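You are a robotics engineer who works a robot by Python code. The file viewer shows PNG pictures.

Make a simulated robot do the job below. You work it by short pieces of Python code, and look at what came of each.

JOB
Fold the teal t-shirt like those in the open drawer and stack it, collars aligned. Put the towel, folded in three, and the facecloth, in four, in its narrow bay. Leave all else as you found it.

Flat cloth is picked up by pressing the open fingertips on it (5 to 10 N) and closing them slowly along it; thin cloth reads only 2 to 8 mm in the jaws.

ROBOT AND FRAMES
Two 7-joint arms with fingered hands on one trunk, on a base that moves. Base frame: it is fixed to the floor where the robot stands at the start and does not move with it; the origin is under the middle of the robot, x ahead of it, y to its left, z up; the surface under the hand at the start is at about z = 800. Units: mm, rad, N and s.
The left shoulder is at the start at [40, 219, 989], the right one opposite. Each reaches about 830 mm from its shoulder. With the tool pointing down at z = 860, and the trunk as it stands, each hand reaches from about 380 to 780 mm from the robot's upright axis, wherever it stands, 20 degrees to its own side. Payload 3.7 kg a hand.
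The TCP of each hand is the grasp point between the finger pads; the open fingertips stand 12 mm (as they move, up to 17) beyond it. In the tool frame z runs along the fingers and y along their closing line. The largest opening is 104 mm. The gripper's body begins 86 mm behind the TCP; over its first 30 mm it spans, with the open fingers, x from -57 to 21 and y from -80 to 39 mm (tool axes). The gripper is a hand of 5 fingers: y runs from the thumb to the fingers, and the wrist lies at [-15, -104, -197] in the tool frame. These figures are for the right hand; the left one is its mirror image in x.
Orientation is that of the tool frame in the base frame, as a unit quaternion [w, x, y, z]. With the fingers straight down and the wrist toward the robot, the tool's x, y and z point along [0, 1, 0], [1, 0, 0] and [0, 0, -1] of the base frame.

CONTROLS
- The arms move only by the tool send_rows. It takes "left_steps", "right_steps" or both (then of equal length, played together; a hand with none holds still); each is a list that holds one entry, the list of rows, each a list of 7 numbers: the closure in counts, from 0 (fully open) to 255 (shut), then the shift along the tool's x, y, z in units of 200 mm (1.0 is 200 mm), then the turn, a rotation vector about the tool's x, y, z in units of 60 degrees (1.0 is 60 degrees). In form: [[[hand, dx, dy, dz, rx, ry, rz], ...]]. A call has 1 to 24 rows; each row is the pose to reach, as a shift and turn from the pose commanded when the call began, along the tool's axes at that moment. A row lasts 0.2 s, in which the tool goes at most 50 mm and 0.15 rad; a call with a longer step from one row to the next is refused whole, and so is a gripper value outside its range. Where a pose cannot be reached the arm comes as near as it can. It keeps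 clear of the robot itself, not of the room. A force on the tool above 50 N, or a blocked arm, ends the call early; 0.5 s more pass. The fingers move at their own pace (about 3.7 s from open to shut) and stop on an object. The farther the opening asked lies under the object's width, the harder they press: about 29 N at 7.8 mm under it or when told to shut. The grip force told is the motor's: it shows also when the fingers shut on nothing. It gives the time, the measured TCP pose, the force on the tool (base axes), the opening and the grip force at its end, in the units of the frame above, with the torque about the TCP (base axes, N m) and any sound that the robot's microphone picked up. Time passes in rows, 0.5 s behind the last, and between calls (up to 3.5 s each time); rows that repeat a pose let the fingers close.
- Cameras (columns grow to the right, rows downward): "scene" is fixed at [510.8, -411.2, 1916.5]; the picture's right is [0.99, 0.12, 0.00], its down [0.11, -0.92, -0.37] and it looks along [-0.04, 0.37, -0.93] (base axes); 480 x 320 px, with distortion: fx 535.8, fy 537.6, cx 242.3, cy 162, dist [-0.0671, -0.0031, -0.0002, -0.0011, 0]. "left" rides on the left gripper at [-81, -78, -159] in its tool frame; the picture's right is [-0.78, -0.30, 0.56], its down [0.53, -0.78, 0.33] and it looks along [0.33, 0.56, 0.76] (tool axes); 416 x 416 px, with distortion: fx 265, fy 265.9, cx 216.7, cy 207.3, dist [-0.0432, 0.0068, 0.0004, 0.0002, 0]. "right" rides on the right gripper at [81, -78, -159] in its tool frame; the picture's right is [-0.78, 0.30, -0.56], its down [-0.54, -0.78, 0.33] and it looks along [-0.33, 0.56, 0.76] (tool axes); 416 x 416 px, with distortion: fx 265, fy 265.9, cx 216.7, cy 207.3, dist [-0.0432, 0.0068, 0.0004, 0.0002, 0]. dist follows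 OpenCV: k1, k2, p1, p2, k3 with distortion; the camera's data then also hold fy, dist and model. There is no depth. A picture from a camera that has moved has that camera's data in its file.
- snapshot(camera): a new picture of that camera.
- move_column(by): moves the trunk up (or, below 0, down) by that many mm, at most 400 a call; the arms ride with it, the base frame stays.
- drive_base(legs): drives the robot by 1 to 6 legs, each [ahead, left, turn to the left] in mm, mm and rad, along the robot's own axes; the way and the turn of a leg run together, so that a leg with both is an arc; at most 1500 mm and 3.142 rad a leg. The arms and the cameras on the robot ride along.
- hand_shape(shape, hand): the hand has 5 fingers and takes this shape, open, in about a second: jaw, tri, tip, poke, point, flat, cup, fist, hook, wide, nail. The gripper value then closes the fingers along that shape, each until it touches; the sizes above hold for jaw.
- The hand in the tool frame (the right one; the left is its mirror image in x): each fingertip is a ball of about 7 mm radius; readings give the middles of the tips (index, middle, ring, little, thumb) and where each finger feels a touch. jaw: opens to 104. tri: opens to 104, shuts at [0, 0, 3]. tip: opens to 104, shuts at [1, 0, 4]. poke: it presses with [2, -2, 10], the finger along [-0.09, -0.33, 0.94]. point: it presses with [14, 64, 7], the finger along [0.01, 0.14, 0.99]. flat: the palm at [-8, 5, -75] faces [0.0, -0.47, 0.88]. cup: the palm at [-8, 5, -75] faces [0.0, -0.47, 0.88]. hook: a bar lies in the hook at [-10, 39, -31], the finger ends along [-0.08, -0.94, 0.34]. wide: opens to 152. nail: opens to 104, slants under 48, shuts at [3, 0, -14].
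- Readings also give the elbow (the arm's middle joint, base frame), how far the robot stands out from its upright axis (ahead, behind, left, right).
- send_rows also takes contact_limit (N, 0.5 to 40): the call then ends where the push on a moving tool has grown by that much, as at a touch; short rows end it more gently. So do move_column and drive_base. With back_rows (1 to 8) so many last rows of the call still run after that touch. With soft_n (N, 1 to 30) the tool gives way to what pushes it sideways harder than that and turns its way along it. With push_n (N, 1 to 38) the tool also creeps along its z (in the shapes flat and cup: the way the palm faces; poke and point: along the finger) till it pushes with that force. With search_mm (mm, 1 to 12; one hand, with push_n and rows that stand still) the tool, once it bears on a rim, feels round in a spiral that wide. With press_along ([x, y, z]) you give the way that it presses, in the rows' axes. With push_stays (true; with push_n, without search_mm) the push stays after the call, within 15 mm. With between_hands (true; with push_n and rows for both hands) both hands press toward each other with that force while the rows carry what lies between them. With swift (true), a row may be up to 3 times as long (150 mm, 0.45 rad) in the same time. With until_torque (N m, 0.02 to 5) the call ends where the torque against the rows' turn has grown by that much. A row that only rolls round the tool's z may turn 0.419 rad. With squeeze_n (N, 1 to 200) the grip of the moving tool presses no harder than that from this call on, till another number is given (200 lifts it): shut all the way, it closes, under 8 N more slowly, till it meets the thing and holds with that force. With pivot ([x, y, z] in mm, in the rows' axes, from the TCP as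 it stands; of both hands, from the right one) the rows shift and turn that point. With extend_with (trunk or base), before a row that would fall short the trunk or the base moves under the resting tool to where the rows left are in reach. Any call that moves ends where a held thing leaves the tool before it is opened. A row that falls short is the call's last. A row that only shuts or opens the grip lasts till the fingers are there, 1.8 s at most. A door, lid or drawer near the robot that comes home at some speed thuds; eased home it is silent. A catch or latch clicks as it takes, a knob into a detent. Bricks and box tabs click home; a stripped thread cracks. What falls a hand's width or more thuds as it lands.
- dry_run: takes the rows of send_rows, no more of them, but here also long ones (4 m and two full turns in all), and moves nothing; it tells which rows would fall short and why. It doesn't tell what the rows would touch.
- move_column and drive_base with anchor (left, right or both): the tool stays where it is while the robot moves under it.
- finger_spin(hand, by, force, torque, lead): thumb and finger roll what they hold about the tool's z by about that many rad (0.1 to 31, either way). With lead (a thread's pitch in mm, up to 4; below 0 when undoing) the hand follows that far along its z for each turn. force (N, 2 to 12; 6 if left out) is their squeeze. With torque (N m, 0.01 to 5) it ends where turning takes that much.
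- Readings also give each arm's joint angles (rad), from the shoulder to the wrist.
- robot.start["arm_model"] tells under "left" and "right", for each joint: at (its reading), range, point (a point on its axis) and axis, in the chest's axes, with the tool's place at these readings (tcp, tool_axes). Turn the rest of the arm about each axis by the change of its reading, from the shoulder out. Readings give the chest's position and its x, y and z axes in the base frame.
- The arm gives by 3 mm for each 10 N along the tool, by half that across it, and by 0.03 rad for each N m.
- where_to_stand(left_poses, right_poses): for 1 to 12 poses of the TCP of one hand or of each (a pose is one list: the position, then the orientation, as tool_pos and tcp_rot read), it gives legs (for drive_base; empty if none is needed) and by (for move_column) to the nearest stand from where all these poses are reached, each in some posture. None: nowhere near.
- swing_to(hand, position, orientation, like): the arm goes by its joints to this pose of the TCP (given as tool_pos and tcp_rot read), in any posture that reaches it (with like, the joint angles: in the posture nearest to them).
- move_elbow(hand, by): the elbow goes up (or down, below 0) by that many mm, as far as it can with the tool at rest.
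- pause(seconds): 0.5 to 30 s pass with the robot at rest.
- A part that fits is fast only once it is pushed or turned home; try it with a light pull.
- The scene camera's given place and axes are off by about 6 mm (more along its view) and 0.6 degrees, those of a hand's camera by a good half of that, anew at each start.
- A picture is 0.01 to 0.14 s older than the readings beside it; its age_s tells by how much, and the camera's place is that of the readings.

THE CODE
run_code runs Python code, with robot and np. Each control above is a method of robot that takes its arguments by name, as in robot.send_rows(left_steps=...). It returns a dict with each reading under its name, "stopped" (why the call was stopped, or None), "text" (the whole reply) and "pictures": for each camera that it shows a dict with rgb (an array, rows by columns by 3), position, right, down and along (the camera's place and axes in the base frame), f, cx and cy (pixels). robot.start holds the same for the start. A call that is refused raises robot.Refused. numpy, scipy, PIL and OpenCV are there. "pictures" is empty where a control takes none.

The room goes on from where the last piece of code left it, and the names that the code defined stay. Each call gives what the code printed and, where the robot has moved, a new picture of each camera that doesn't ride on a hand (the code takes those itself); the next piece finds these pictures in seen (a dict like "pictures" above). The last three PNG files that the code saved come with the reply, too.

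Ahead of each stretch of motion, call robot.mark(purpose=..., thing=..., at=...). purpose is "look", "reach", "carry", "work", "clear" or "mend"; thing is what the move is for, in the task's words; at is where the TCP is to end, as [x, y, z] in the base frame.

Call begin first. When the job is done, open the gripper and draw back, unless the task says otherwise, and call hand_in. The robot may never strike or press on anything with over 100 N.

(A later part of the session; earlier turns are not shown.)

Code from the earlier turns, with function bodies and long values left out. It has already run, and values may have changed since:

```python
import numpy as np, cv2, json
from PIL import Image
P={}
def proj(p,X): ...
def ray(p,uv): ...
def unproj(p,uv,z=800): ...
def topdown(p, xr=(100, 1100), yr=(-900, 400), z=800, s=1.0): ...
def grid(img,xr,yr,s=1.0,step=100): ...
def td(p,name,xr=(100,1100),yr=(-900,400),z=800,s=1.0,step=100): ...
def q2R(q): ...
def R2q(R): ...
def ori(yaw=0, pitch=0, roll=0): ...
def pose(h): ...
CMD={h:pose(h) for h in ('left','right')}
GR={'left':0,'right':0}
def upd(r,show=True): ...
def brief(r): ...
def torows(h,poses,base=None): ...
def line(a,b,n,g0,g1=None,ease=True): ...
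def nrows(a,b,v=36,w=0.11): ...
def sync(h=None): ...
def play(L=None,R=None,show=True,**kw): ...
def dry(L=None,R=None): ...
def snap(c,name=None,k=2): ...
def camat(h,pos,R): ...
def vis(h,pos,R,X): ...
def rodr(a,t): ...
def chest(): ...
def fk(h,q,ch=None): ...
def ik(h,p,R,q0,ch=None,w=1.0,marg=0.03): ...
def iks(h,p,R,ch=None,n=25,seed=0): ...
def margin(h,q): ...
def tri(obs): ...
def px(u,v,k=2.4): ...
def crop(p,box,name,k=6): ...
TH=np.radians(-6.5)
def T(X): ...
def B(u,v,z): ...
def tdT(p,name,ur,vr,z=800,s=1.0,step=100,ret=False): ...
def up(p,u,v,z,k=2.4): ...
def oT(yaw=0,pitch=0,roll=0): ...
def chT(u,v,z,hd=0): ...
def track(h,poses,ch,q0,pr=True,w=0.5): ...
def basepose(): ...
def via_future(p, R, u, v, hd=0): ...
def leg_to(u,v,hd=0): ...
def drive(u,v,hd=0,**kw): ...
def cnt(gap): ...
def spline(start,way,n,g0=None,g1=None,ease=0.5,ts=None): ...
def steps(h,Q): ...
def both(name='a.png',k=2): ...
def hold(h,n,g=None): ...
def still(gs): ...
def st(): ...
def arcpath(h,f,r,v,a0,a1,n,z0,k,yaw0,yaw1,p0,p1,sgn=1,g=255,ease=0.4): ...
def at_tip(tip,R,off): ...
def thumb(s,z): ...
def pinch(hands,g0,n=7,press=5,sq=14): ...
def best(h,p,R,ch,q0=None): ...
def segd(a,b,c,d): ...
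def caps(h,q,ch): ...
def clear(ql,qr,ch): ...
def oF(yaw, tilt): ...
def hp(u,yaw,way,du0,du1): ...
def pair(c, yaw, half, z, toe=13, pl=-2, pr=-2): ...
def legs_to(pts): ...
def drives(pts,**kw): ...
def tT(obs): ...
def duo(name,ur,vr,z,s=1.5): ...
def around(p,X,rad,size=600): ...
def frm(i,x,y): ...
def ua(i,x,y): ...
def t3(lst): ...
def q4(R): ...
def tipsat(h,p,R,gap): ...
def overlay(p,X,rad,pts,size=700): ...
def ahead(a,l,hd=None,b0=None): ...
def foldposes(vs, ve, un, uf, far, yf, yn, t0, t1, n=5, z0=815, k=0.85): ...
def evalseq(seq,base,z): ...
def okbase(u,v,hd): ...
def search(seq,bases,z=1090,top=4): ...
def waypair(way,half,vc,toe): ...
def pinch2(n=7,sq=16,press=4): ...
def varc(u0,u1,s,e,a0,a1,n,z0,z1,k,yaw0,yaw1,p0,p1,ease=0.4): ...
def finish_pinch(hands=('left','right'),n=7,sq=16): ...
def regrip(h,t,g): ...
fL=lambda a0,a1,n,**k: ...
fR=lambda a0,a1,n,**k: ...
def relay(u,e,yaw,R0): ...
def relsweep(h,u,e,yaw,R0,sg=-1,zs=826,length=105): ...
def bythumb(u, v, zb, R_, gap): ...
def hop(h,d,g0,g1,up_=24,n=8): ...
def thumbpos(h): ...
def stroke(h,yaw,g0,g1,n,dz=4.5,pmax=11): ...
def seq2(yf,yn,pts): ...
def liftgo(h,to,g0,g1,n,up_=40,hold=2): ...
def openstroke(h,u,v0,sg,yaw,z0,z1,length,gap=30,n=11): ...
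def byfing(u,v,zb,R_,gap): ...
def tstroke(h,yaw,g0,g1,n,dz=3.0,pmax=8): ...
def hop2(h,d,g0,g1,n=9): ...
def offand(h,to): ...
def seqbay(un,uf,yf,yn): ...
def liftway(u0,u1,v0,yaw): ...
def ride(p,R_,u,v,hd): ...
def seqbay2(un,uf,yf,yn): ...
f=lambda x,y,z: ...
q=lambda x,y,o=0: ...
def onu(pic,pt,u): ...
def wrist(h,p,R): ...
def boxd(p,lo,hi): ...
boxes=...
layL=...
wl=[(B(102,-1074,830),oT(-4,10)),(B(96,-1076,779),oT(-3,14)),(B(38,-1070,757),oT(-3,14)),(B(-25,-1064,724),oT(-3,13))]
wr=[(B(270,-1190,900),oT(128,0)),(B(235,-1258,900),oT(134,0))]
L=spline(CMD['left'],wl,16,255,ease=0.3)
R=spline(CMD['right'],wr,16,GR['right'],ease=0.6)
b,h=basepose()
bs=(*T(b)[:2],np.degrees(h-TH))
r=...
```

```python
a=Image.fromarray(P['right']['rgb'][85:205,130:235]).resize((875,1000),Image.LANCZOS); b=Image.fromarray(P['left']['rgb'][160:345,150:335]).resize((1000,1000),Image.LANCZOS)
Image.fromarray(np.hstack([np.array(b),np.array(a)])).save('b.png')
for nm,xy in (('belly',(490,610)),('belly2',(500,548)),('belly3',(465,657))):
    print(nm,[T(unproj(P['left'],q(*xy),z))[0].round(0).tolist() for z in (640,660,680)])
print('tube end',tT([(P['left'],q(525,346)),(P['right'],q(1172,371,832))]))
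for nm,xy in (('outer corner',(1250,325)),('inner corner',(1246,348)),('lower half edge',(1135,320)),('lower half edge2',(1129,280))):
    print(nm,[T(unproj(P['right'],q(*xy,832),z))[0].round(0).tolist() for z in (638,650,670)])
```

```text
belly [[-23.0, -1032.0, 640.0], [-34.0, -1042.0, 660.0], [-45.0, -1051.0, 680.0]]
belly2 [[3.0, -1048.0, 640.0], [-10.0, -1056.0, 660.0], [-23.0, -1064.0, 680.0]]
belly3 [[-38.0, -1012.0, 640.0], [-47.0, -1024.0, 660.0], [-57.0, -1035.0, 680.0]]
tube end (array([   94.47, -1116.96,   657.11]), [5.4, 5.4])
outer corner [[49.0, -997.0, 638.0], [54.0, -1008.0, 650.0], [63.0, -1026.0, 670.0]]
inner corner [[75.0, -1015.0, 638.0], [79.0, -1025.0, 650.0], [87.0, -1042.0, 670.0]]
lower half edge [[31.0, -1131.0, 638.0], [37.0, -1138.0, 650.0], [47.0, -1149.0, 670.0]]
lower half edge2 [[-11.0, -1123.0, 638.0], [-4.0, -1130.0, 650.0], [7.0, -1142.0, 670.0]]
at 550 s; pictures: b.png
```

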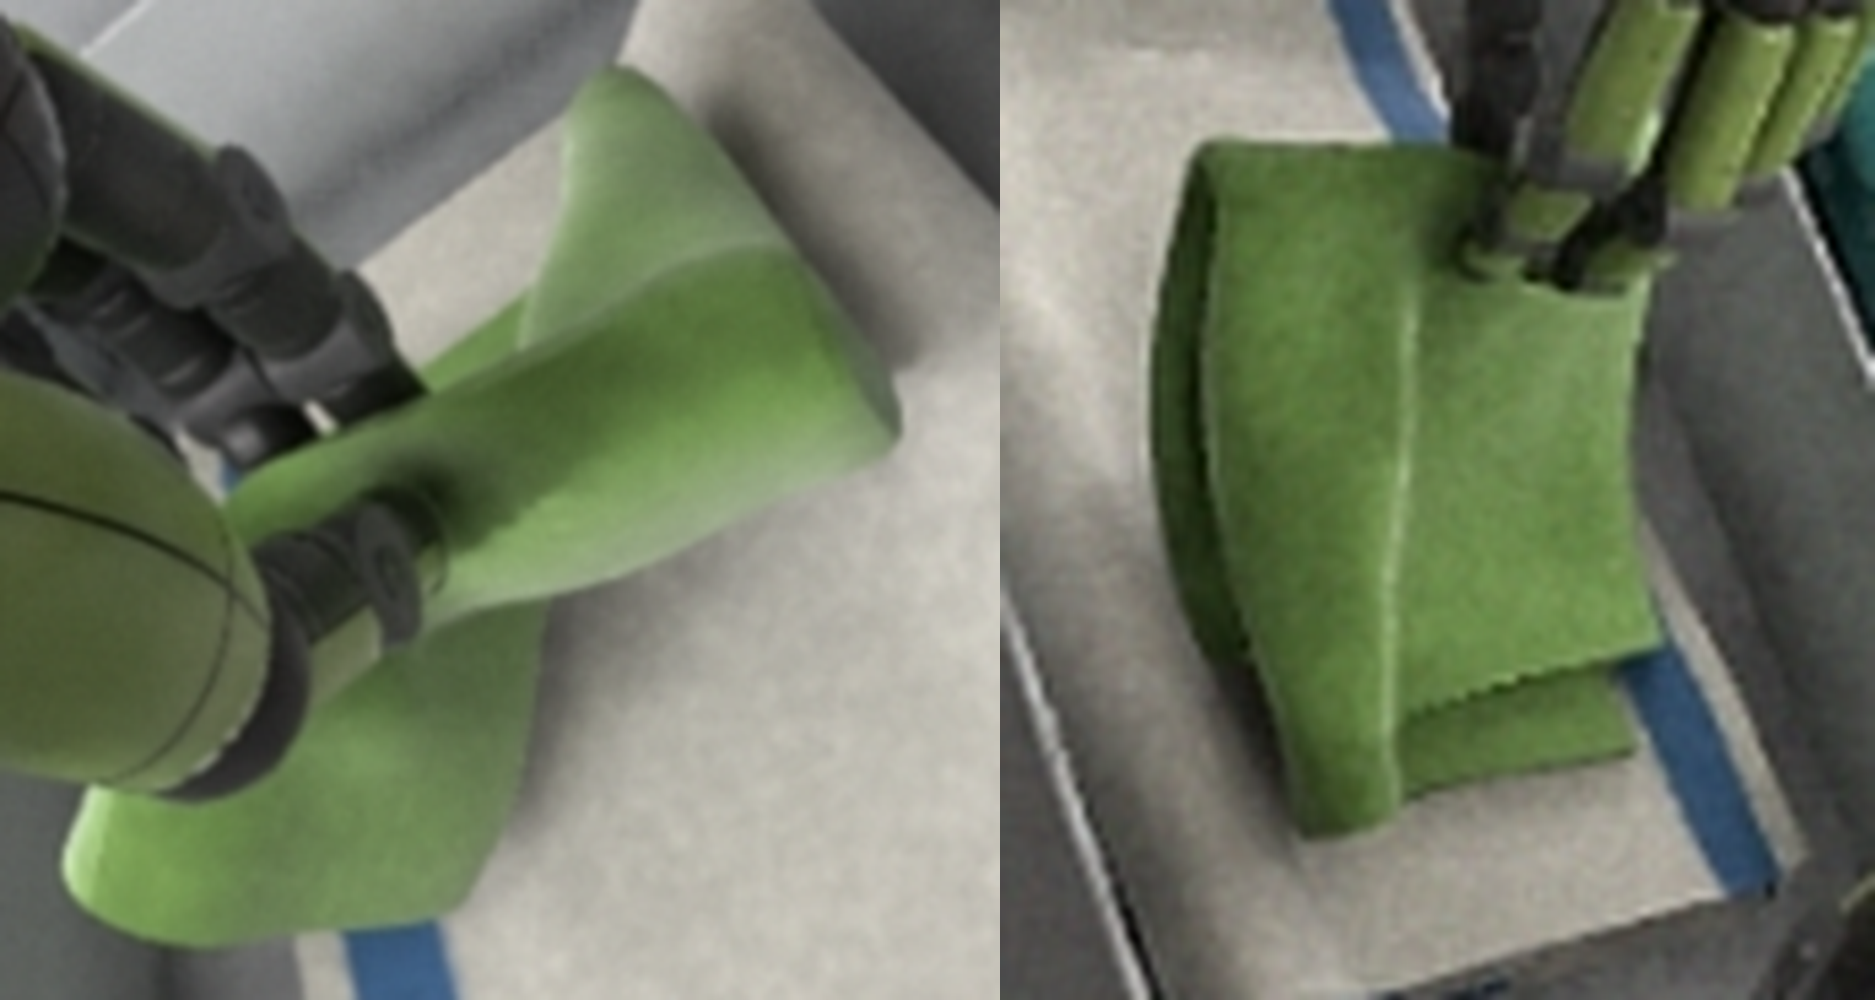

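```python
wl=[(B(-70,-1062,716),oT(-3,13)),(B(-112,-1060,694),oT(-3,12)),(B(-138,-1059,667),oT(-3,12))]
L=spline(CMD['left'],wl,11,255,ease=0.4)
r=dry(L,None)
def zoom2(name='b.png',bl=(150,345,130,335),br=(55,190,110,235)):
    a=Image.fromarray(P['right']['rgb'][br[0]:br[1],br[2]:br[3]]); a=a.resize((int(a.width*1000/a.height),1000),Image.LANCZOS)
    b=Image.fromarray(P['left']['rgb'][bl[0]:bl[1],bl[2]:bl[3]]); b=b.resize((int(b.width*1000/b.height),1000),Image.LANCZOS)
    Image.fromarray(np.hstack([np.array(b),np.array(a)])).save(name)
if 'every row' in r['text']:
    r=play(L,None); st(); both(); zoom2()
```

```text
every row is in reach
left fingertips at the last pose, as now bent (base frame): [[-243.0, -1046.0, 666.0], [-241.0, -1028.0, 666.0], [-245.0, -1010.0, 668.0], [-244.0, -995.0, 681.0], [-260.0, -1038.0, 666.0]]
t 553.4 stopped: None base [-156.8, -1614.8, 1.365] chest [-155.7, -1612.1, 1001.1]
  left [-256.0, -1036.8, 667.6] z [ 0.21 -0.03 -0.98] y [ 0.96 -0.16  0.21] F [0.0, 0.5, 0.2] gap 7.8 gf 17.1 elb [-500.2, -1273.1, 875.0]
  right [90.8, -1276.9, 899.4] z [-0. -0. -1.] y [-0.61  0.79  0.  ] F [0.3, 0.9, 0.6] gap 53.1 gf 0.1 elb [371.9, -1532.9, 993.2]
   ["left joints allow a turn about the tool's z of: [0.698, -4.363]"]
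left T [ -136.99 -1059.12   667.6 ] F [0.0, 0.5, 0.2] gap 7.8 gf 17.1
right T [  234.77 -1258.41   899.4 ] F [0.3, 0.9, 0.6] gap 53.1 gf 0.1
at 553 s; pictures: scene, a.png, b.png
```

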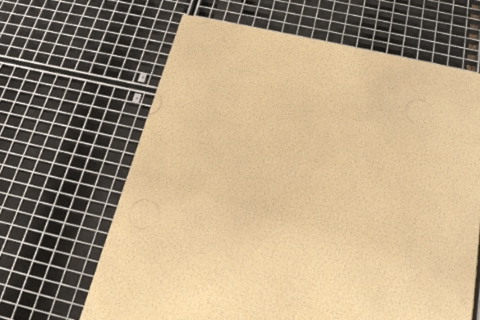

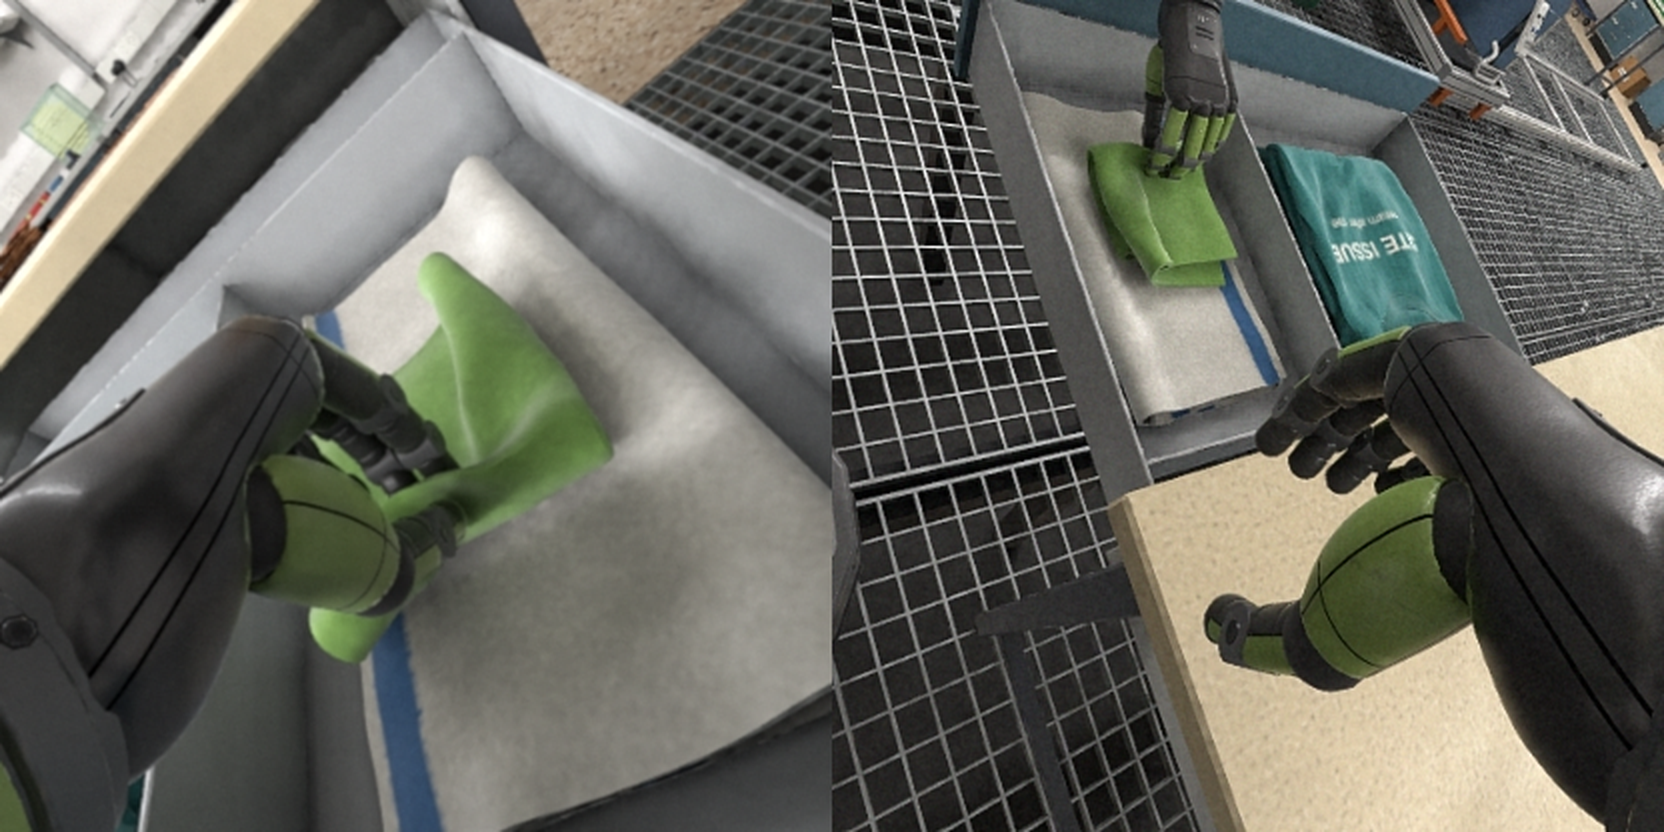

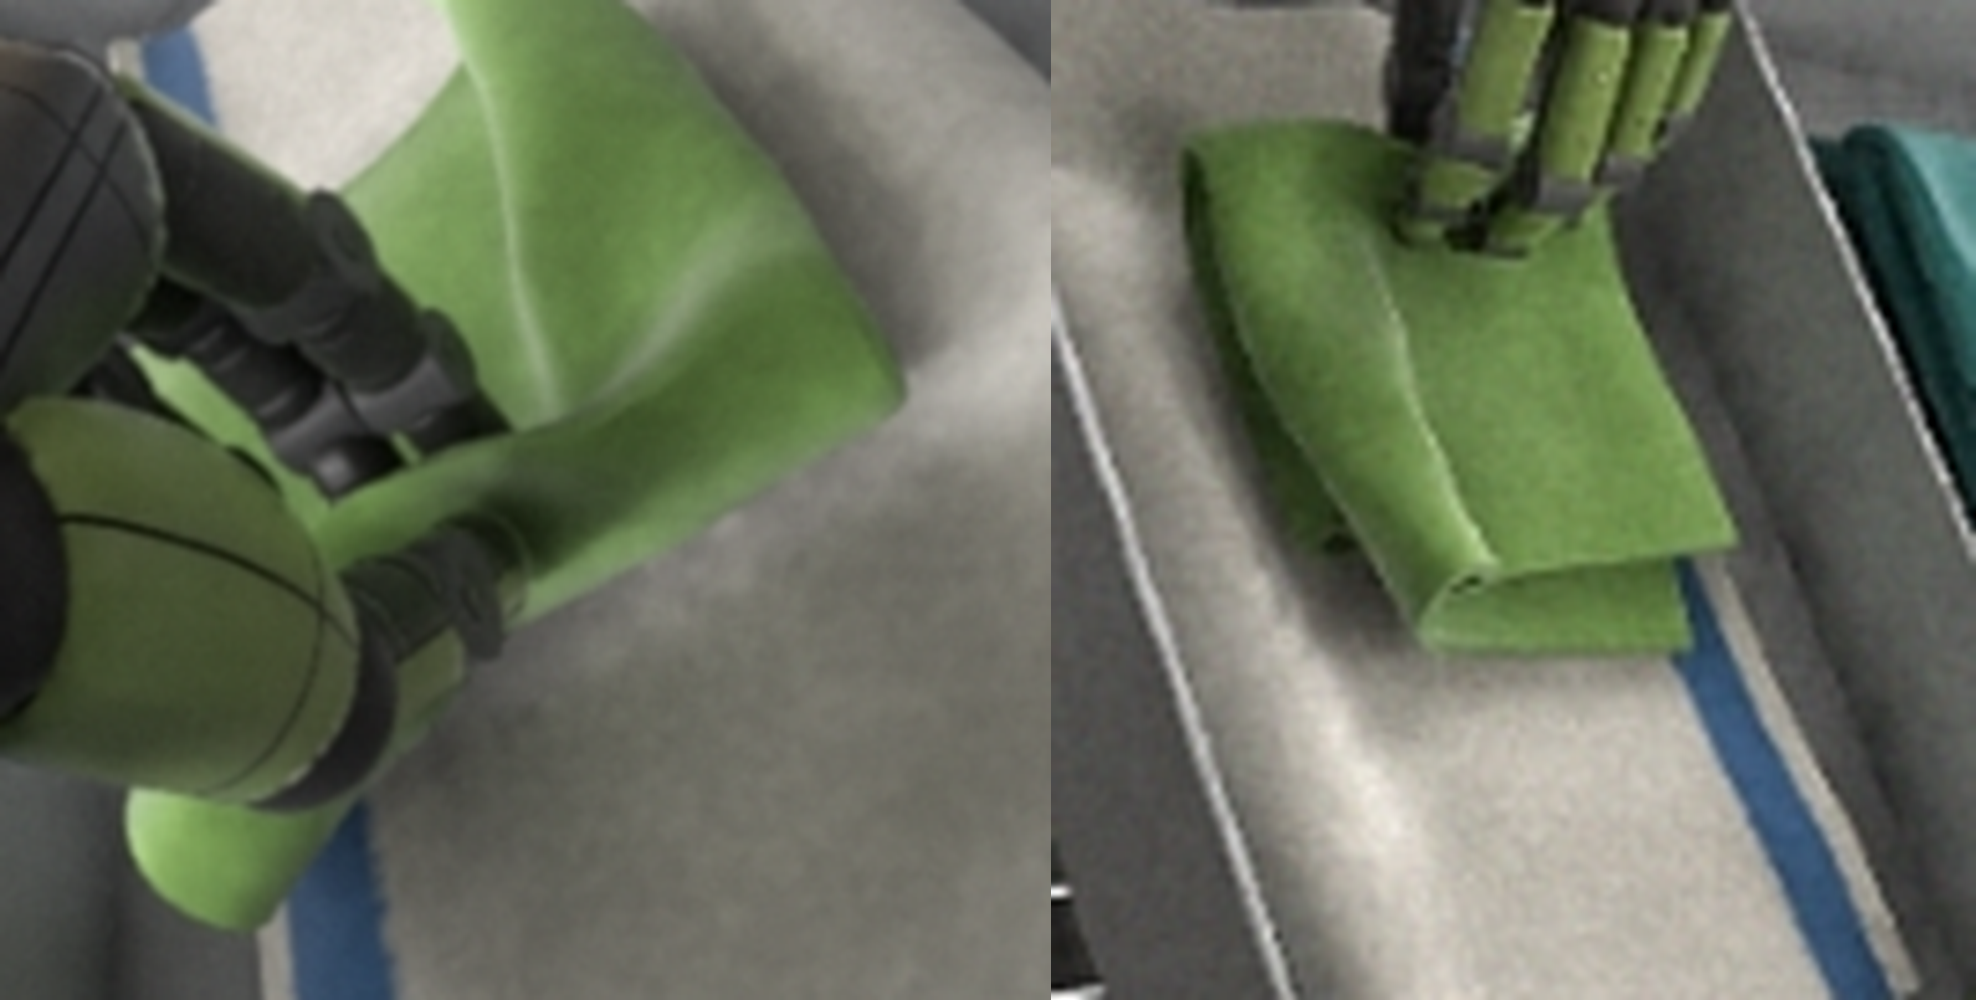

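```python
L1=line(CMD['left'],(B(-150,-1059,674),oT(-3,11)),6,255,cnt(38))
wl=[(B(-150,-1058,715),oT(-3,7)),(B(-120,-1045,775),oT(-2,0))]
L2=spline(L1[-1][:2],wl,7,cnt(38),cnt(50),ease=0.4)
L=L1+L2; r=dry(L,None)
if 'every row' in r['text']:
    robot.mark(purpose='clear',thing='facecloth, laid on the towel',at=[float(x) for x in wl[-1][0]])
    r=play(L,None); st(); both(); zoom2(bl=(150,400,150,400)); duo('c.png',(-260,140),(-1200,-920),648,2.2)
```

```text
every row is in reach
left fingertips at the last pose, as now bent (base frame): [[-225.0, -1033.0, 770.0], [-223.0, -1015.0, 771.0], [-226.0, -997.0, 774.0], [-223.0, -983.0, 787.0], [-242.0, -1025.0, 774.0]]
t 556.5 stopped: None base [-156.8, -1614.8, 1.365] chest [-155.5, -1612.0, 1000.0]
  left [-237.3, -1023.9, 775.0] z [-0. -0. -1.] y [ 0.99 -0.15  0.  ] F [-0.2, 0.6, 0.1] gap 49.9 gf 0.0 elb [-489.1, -1245.0, 938.0]
  right [90.9, -1276.8, 899.5] z [-0.  0. -1.] y [-0.61  0.79  0.  ] F [0.4, 0.9, 0.6] gap 53.1 gf 0.0 elb [372.1, -1532.0, 992.1]
   ["left joints allow a turn about the tool's z of: [0.873, -4.014]"]
left T [ -119.87 -1044.18   775.  ] F [-0.2, 0.6, 0.1] gap 49.9 gf 0.0
right T [  234.85 -1258.3    899.5 ] F [0.4, 0.9, 0.6] gap 53.1 gf 0.0
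at 557 s; pictures: scene, a.png, b.png, c.png
```

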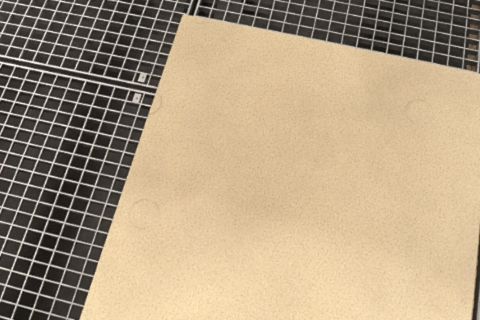

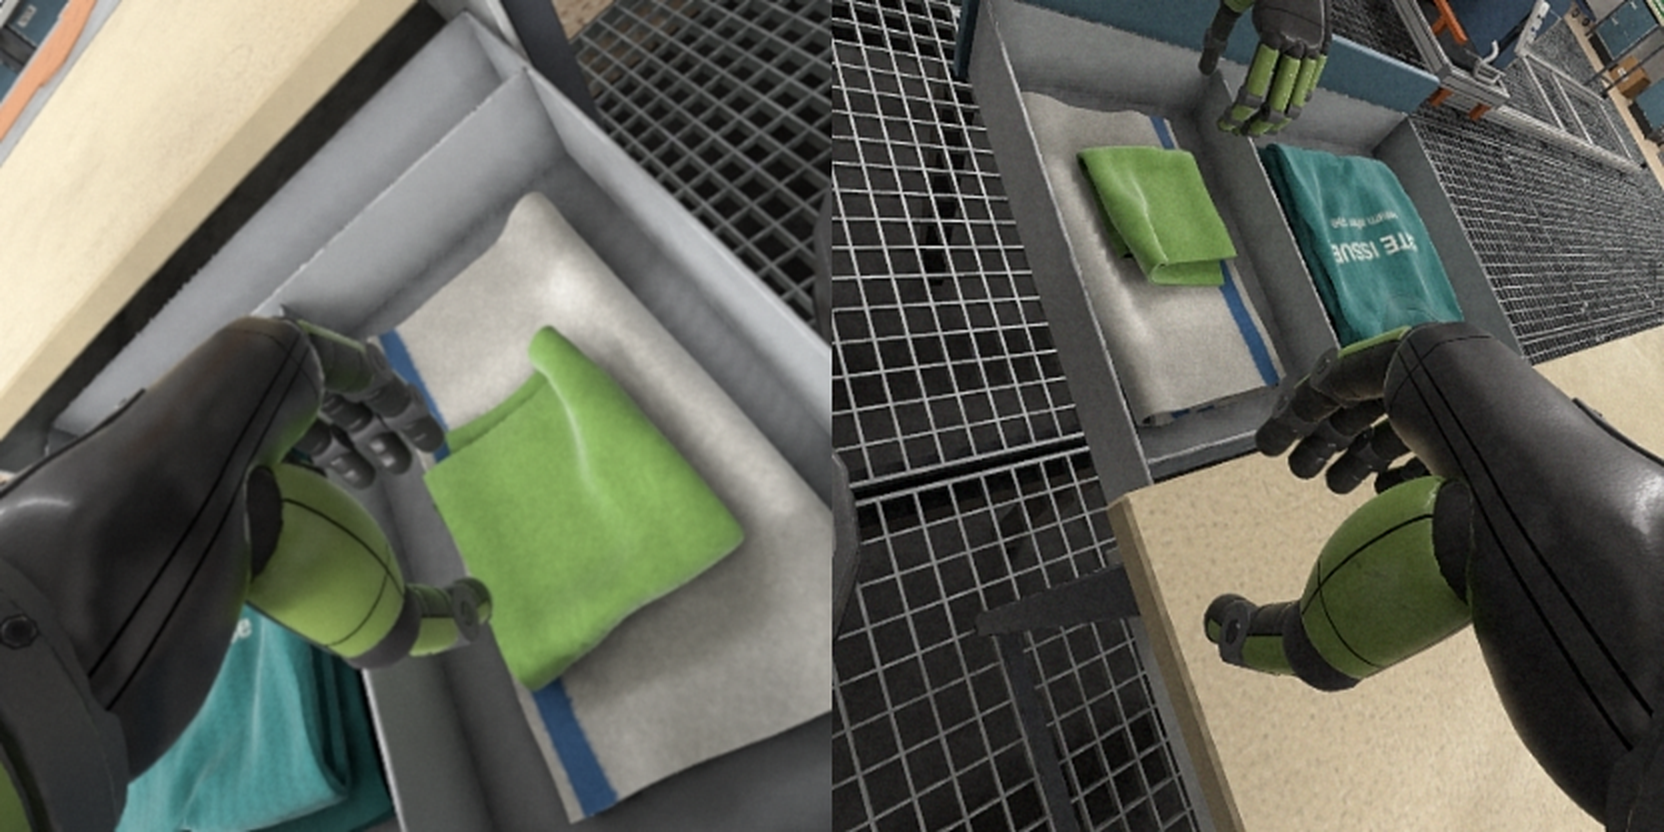

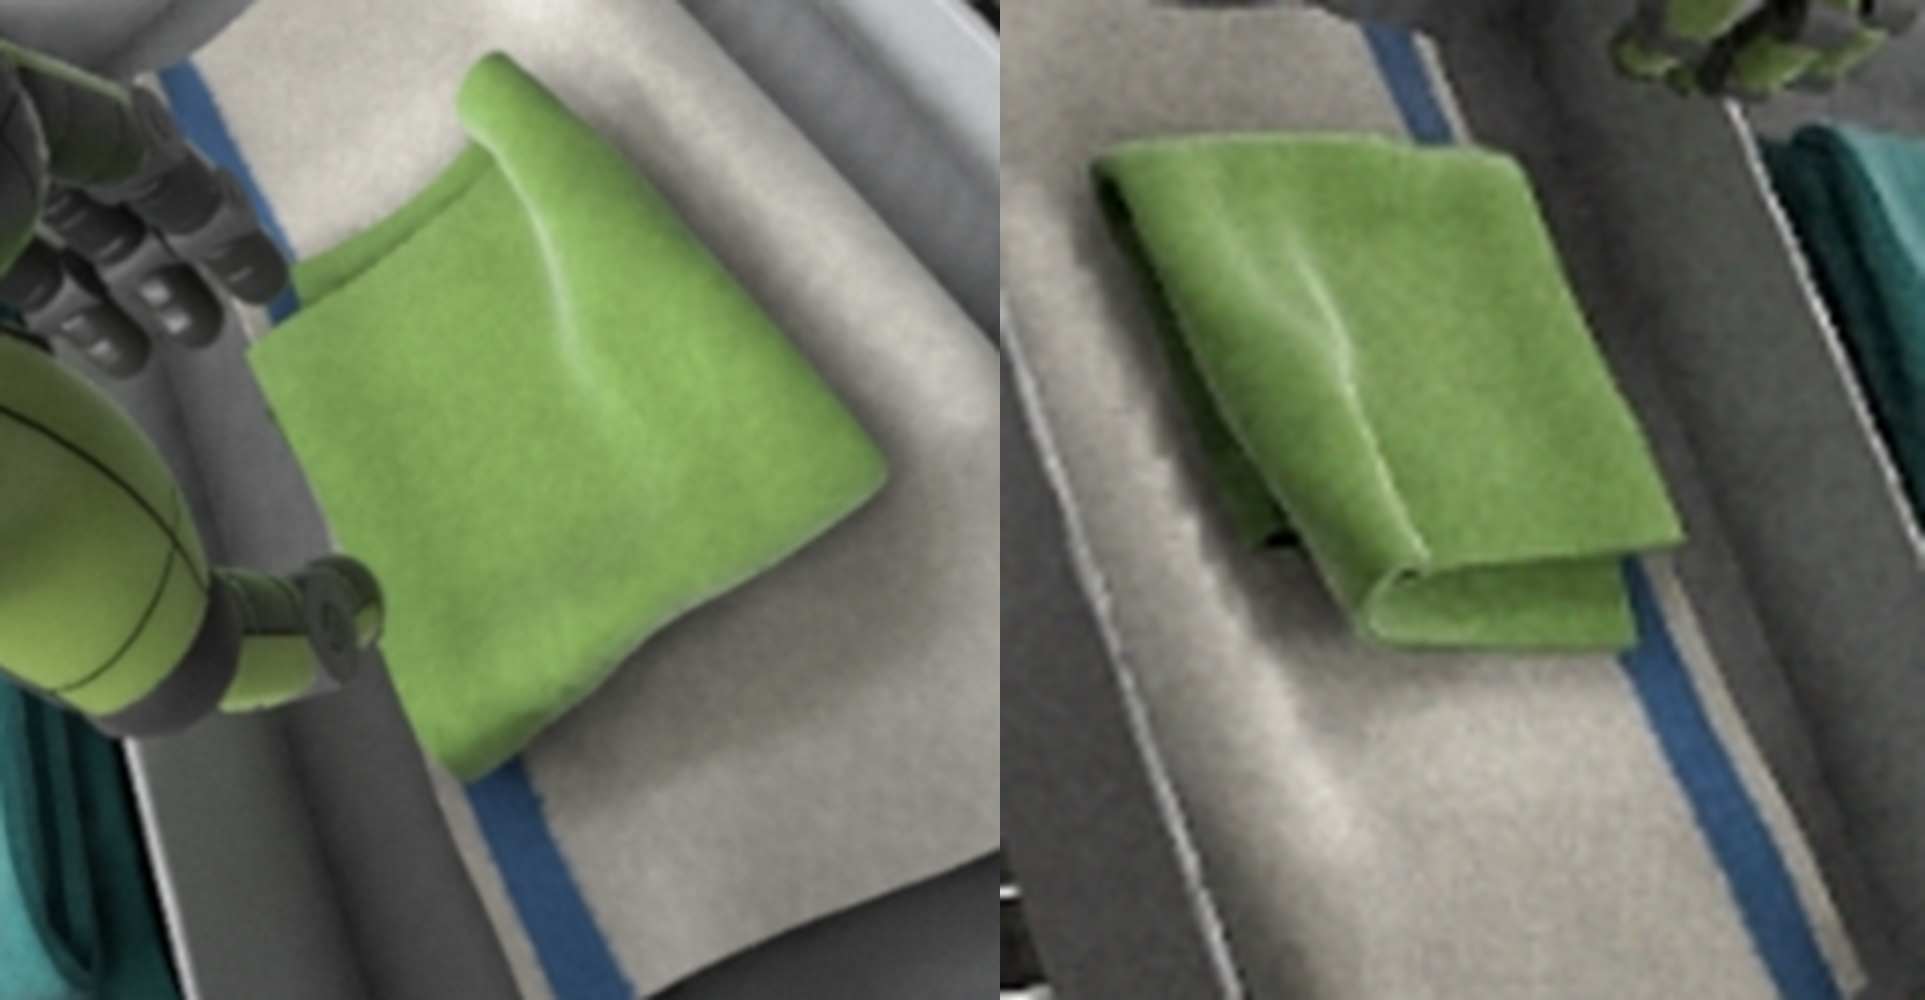

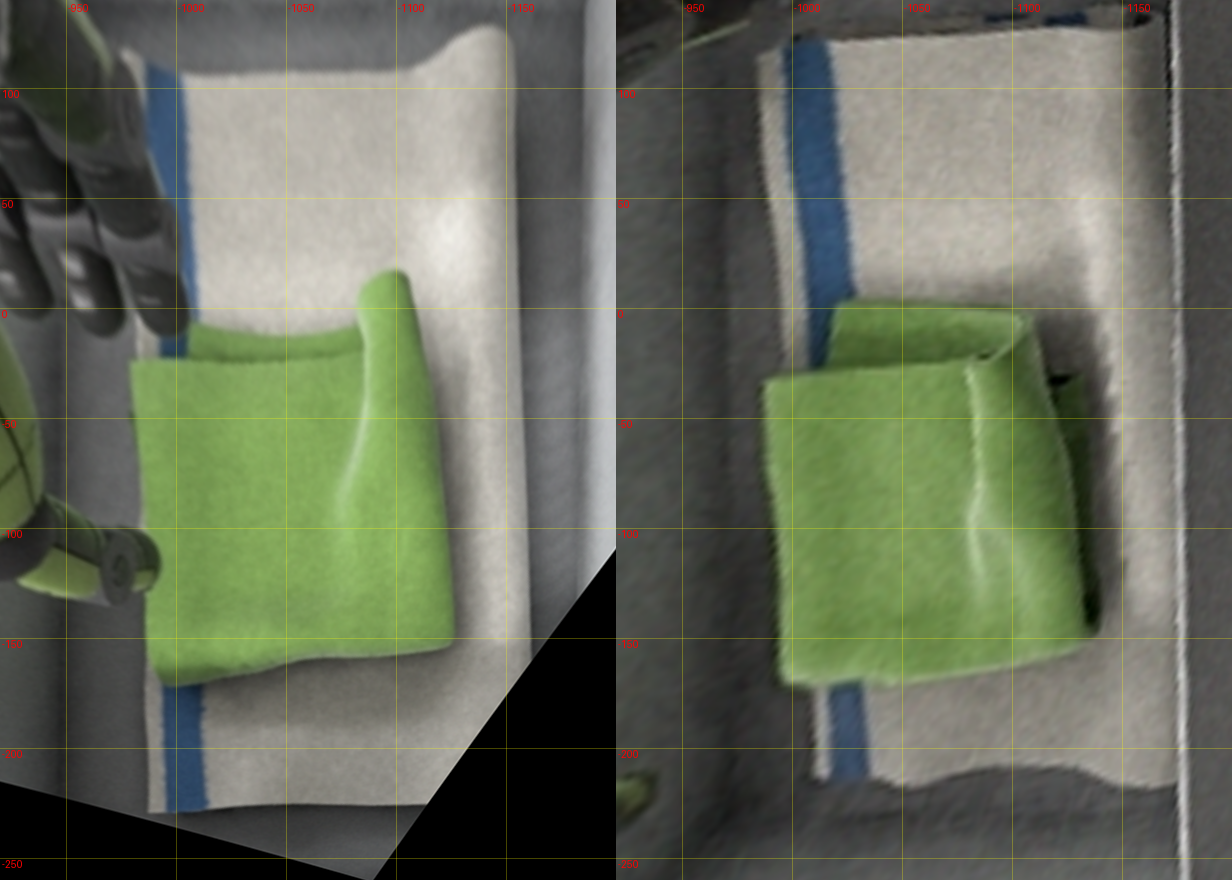

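```python
def zl(x,y): return np.array([[150+x/4-0.5+0.125,150+y/4-0.5+0.125]])
def zr(x,y): k=1000/135; return np.array([[110+(x-1000)/k-0.5,55+y/k-0.5]])
print(q(100,100), zl(100,100))
pts={'outer corner':((248,350),(1686,540)),'inner corner':((293,266),(1636,643)),'roll top':((490,52),(1400,570)),'roll inner foot':((500,165),(1430,575)),'fold-fold corner':((888,470),(1092,162)),'ridge free end':((462,780),(1515,160))}
for k,(a,b) in pts.items():
    print(k,tT([(P['left'],zl(*a).reshape(np.shape(q(1,1)))),(P['right'],zr(*b).reshape(np.shape(q(1,1))))]))
print('towel back-left corner',tT([(P['left'],q(372,337)),(P['right'],q(1280,380,832))]))
```

```text
(49.75, 49.75) [[174.62 174.62]]
outer corner (array([ -29.75, -987.09,  653.13]), [3.9, 3.9])
inner corner (array([   -3.39, -1008.41,   639.35]), [3.9, 3.9])
roll top (array([   -5.75, -1106.02,   675.8 ]), [2.4, 2.4])
roll inner foot (array([  -21.02, -1084.06,   649.67]), [1.8, 1.8])
fold-fold corner (array([ -152.83, -1129.94,   641.23]), [4.9, 4.9])
ridge free end (array([-170.61, -994.1 ,  646.48]), [0.5, 0.5])
towel back-left corner (array([ 117.6 , -982.7 ,  641.67]), [4.9, 4.9])
at 557 s; pictures: none, as the robot has not moved
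```

```python
g50=GR['left']
R0=oT(2,0)
wl=[(B(-62,-1078,715),R0),(B(-53,-1090,688),R0)]
L=spline(CMD['left'],wl,6,g50,ease=0.4)
L2=spline(L[-1][:2],[(B(-52,-1104,670),R0),(B(-52,-1110,657),R0),(B(-52,-1110,645),R0)],9,g50,ease=0.0)
r=dry(L+L2,None)
if 'every row' in r['text']:
    robot.mark(purpose='work',thing='facecloth, pat its fold flat',at=[float(x) for x in L2[-1][0]])
    r=play(L,None,show=False)
    r=play(L2,None,contact_limit=4); st(); both(); zoom2(bl=(150,400,100,350))
```

```text
every row is in reach
left fingertips at the last pose, as now bent (base frame): [[-146.0, -1105.0, 640.0], [-145.0, -1088.0, 640.0], [-143.0, -1071.0, 644.0], [-139.0, -1057.0, 656.0], [-211.0, -1094.0, 642.0]]
t 560.9 stopped: stopped in row 9 (left hand): the force on the tool changed by as much as was asked; the commanded pose now lies on the row's line, as far along as the tool got base [-156.8, -1614.8, 1.365] chest [-155.3, -1612.4, 1000.2]
  left [-176.1, -1096.4, 649.8] z [ 0. -0. -1.] y [ 1.   -0.08  0.  ] F [0.4, 1.3, 3.0] gap 48.8 gf 0.1 elb [-496.9, -1271.0, 874.2]
  right [91.3, -1276.8, 899.2] z [-0.  0. -1.] y [-0.61  0.79  0.  ] F [0.3, 1.3, 0.6] gap 53.1 gf 0.1 elb [372.1, -1532.0, 992.1]
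   ["left joints allow a turn about the tool's z of: [2.094, -3.491]", "stopped in row 9 (left hand): the force on the tool changed by as much as was asked; the commanded pose now lies on the row's line, as far along as the tool got"]
left T [  -50.85 -1109.29   649.8 ] F [0.4, 1.3, 3.0] gap 48.8 gf 0.1
right T [  235.25 -1258.26   899.2 ] F [0.3, 1.3, 0.6] gap 53.1 gf 0.1
at 561 s; pictures: scene, a.png, b.png
```

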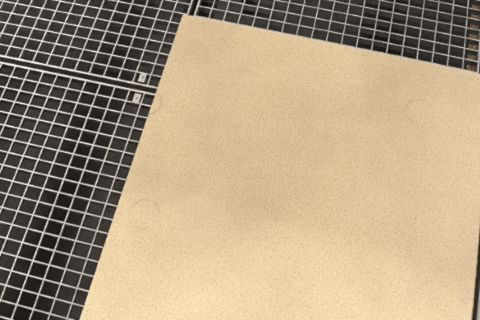

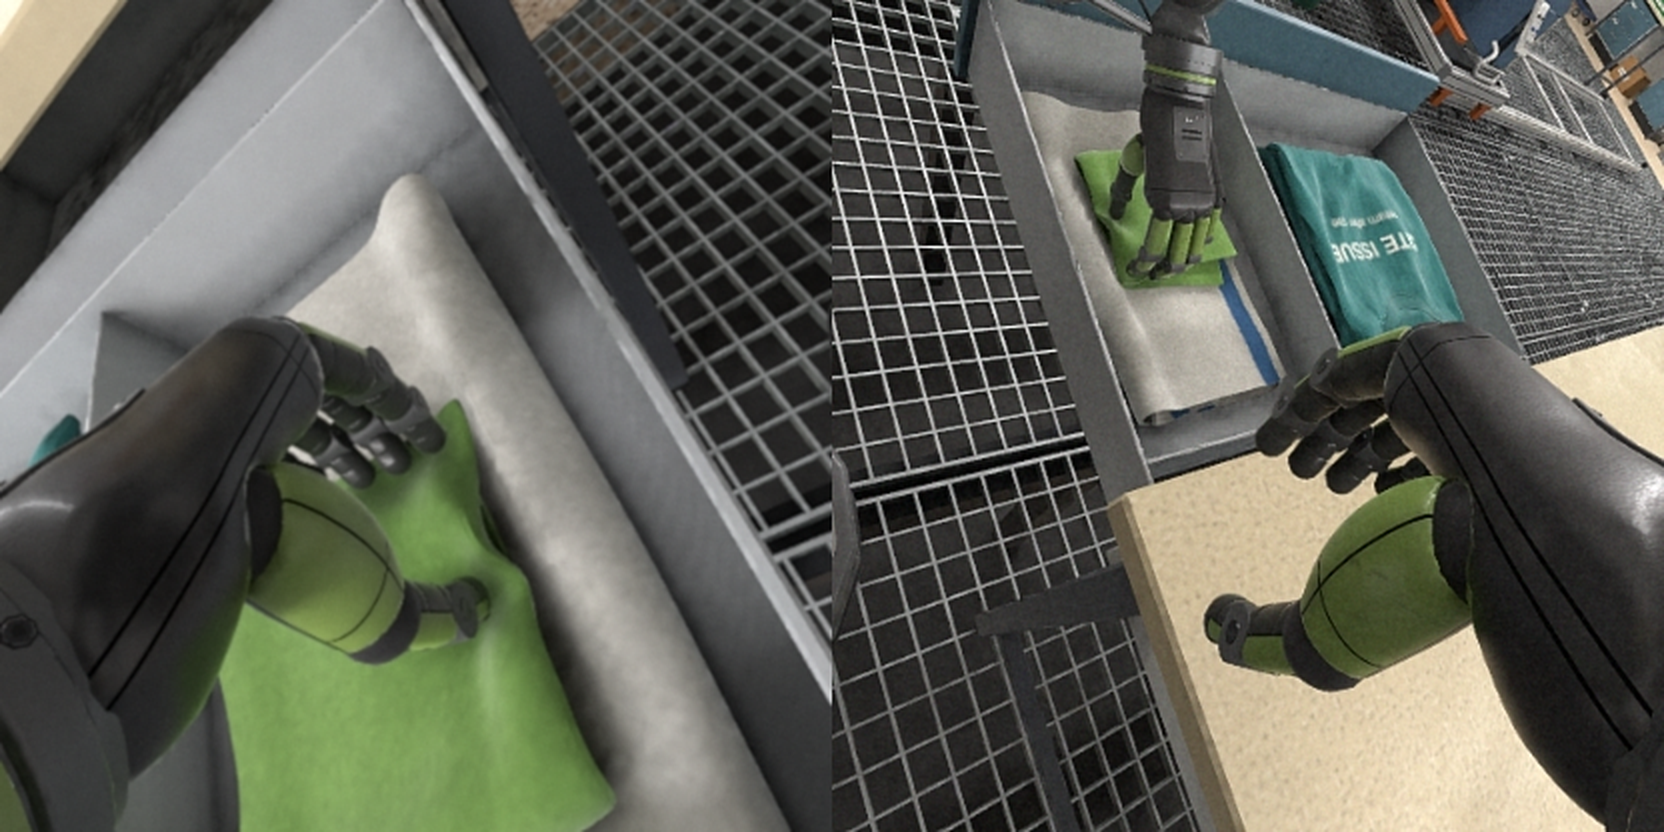

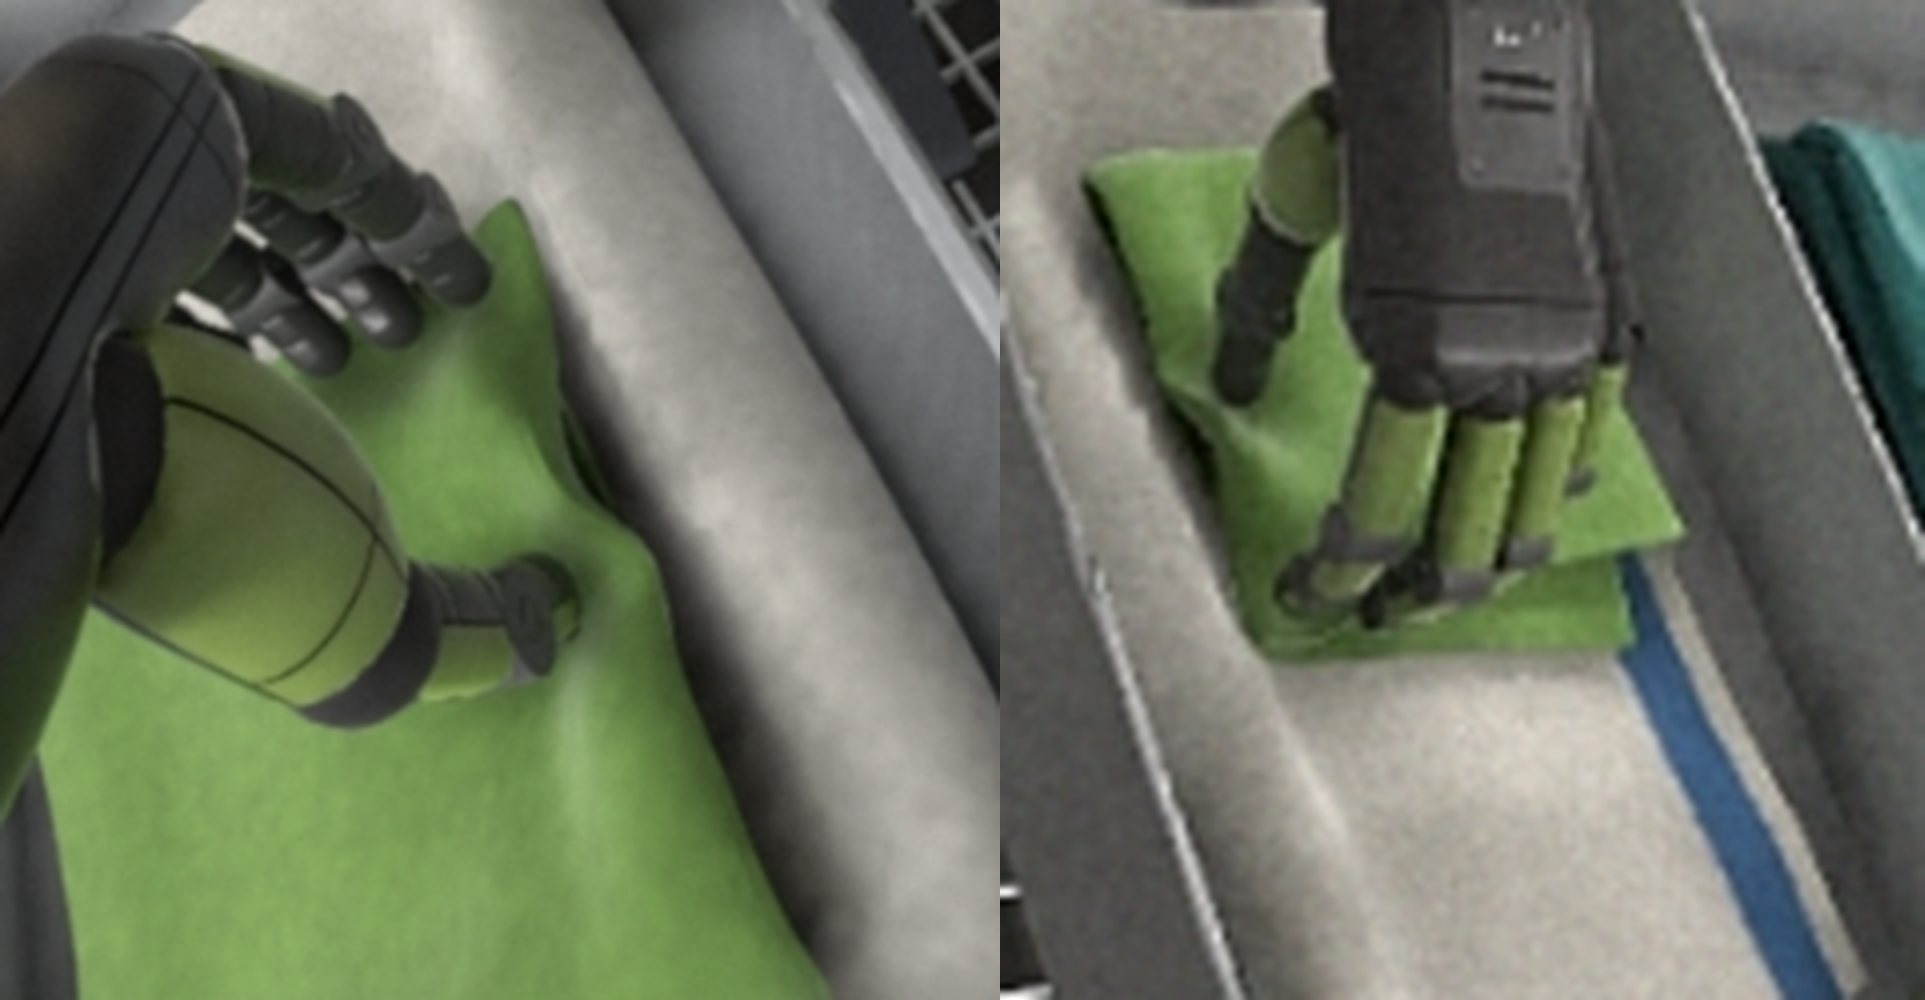

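```python
wl=[(B(-52,-1109,700),R0),(B(-60,-1085,800),oT(2,0)),(B(-70,-1060,870),oT(5,-3))]
L=spline(CMD['left'],wl,11,g50,ease=0.5)
r=dry(L,None)
if 'every row' in r['text']:
    robot.mark(purpose='clear',thing='facecloth, in the narrow bay',at=[float(x) for x in wl[-1][0]])
    r=play(L,None); st(); both(); zoom2(bl=(200,400,180,380)); duo('c.png',(-260,140),(-1200,-920),648,2.2)
```

```text
every row is in reach
left fingertips at the last pose, as now bent (base frame): [[-159.0, -1053.0, 862.0], [-159.0, -1036.0, 863.0], [-157.0, -1019.0, 867.0], [-154.0, -1004.0, 879.0], [-223.0, -1044.0, 868.0]]
t 563.6 stopped: None base [-156.8, -1614.8, 1.365] chest [-155.3, -1612.1, 1000.1]
  left [-190.5, -1046.3, 869.6] z [-0.05 -0.   -1.  ] y [ 1.   -0.02 -0.05] F [0.1, 0.4, 0.4] gap 50.2 gf 0.0 elb [-473.9, -1233.0, 978.0]
  right [91.2, -1276.9, 899.4] z [-0.  0. -1.] y [-0.61  0.79  0.  ] F [0.3, 1.0, 0.6] gap 53.1 gf 0.1 elb [372.1, -1532.0, 992.1]
   ["left joints allow a turn about the tool's z of: [0.873, -3.665]"]
left T [  -70.83 -1061.14   869.6 ] F [0.1, 0.4, 0.4] gap 50.2 gf 0.0
right T [  235.16 -1258.37   899.4 ] F [0.3, 1.0, 0.6] gap 53.1 gf 0.1
at 564 s; pictures: scene, a.png, b.png, c.png
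```

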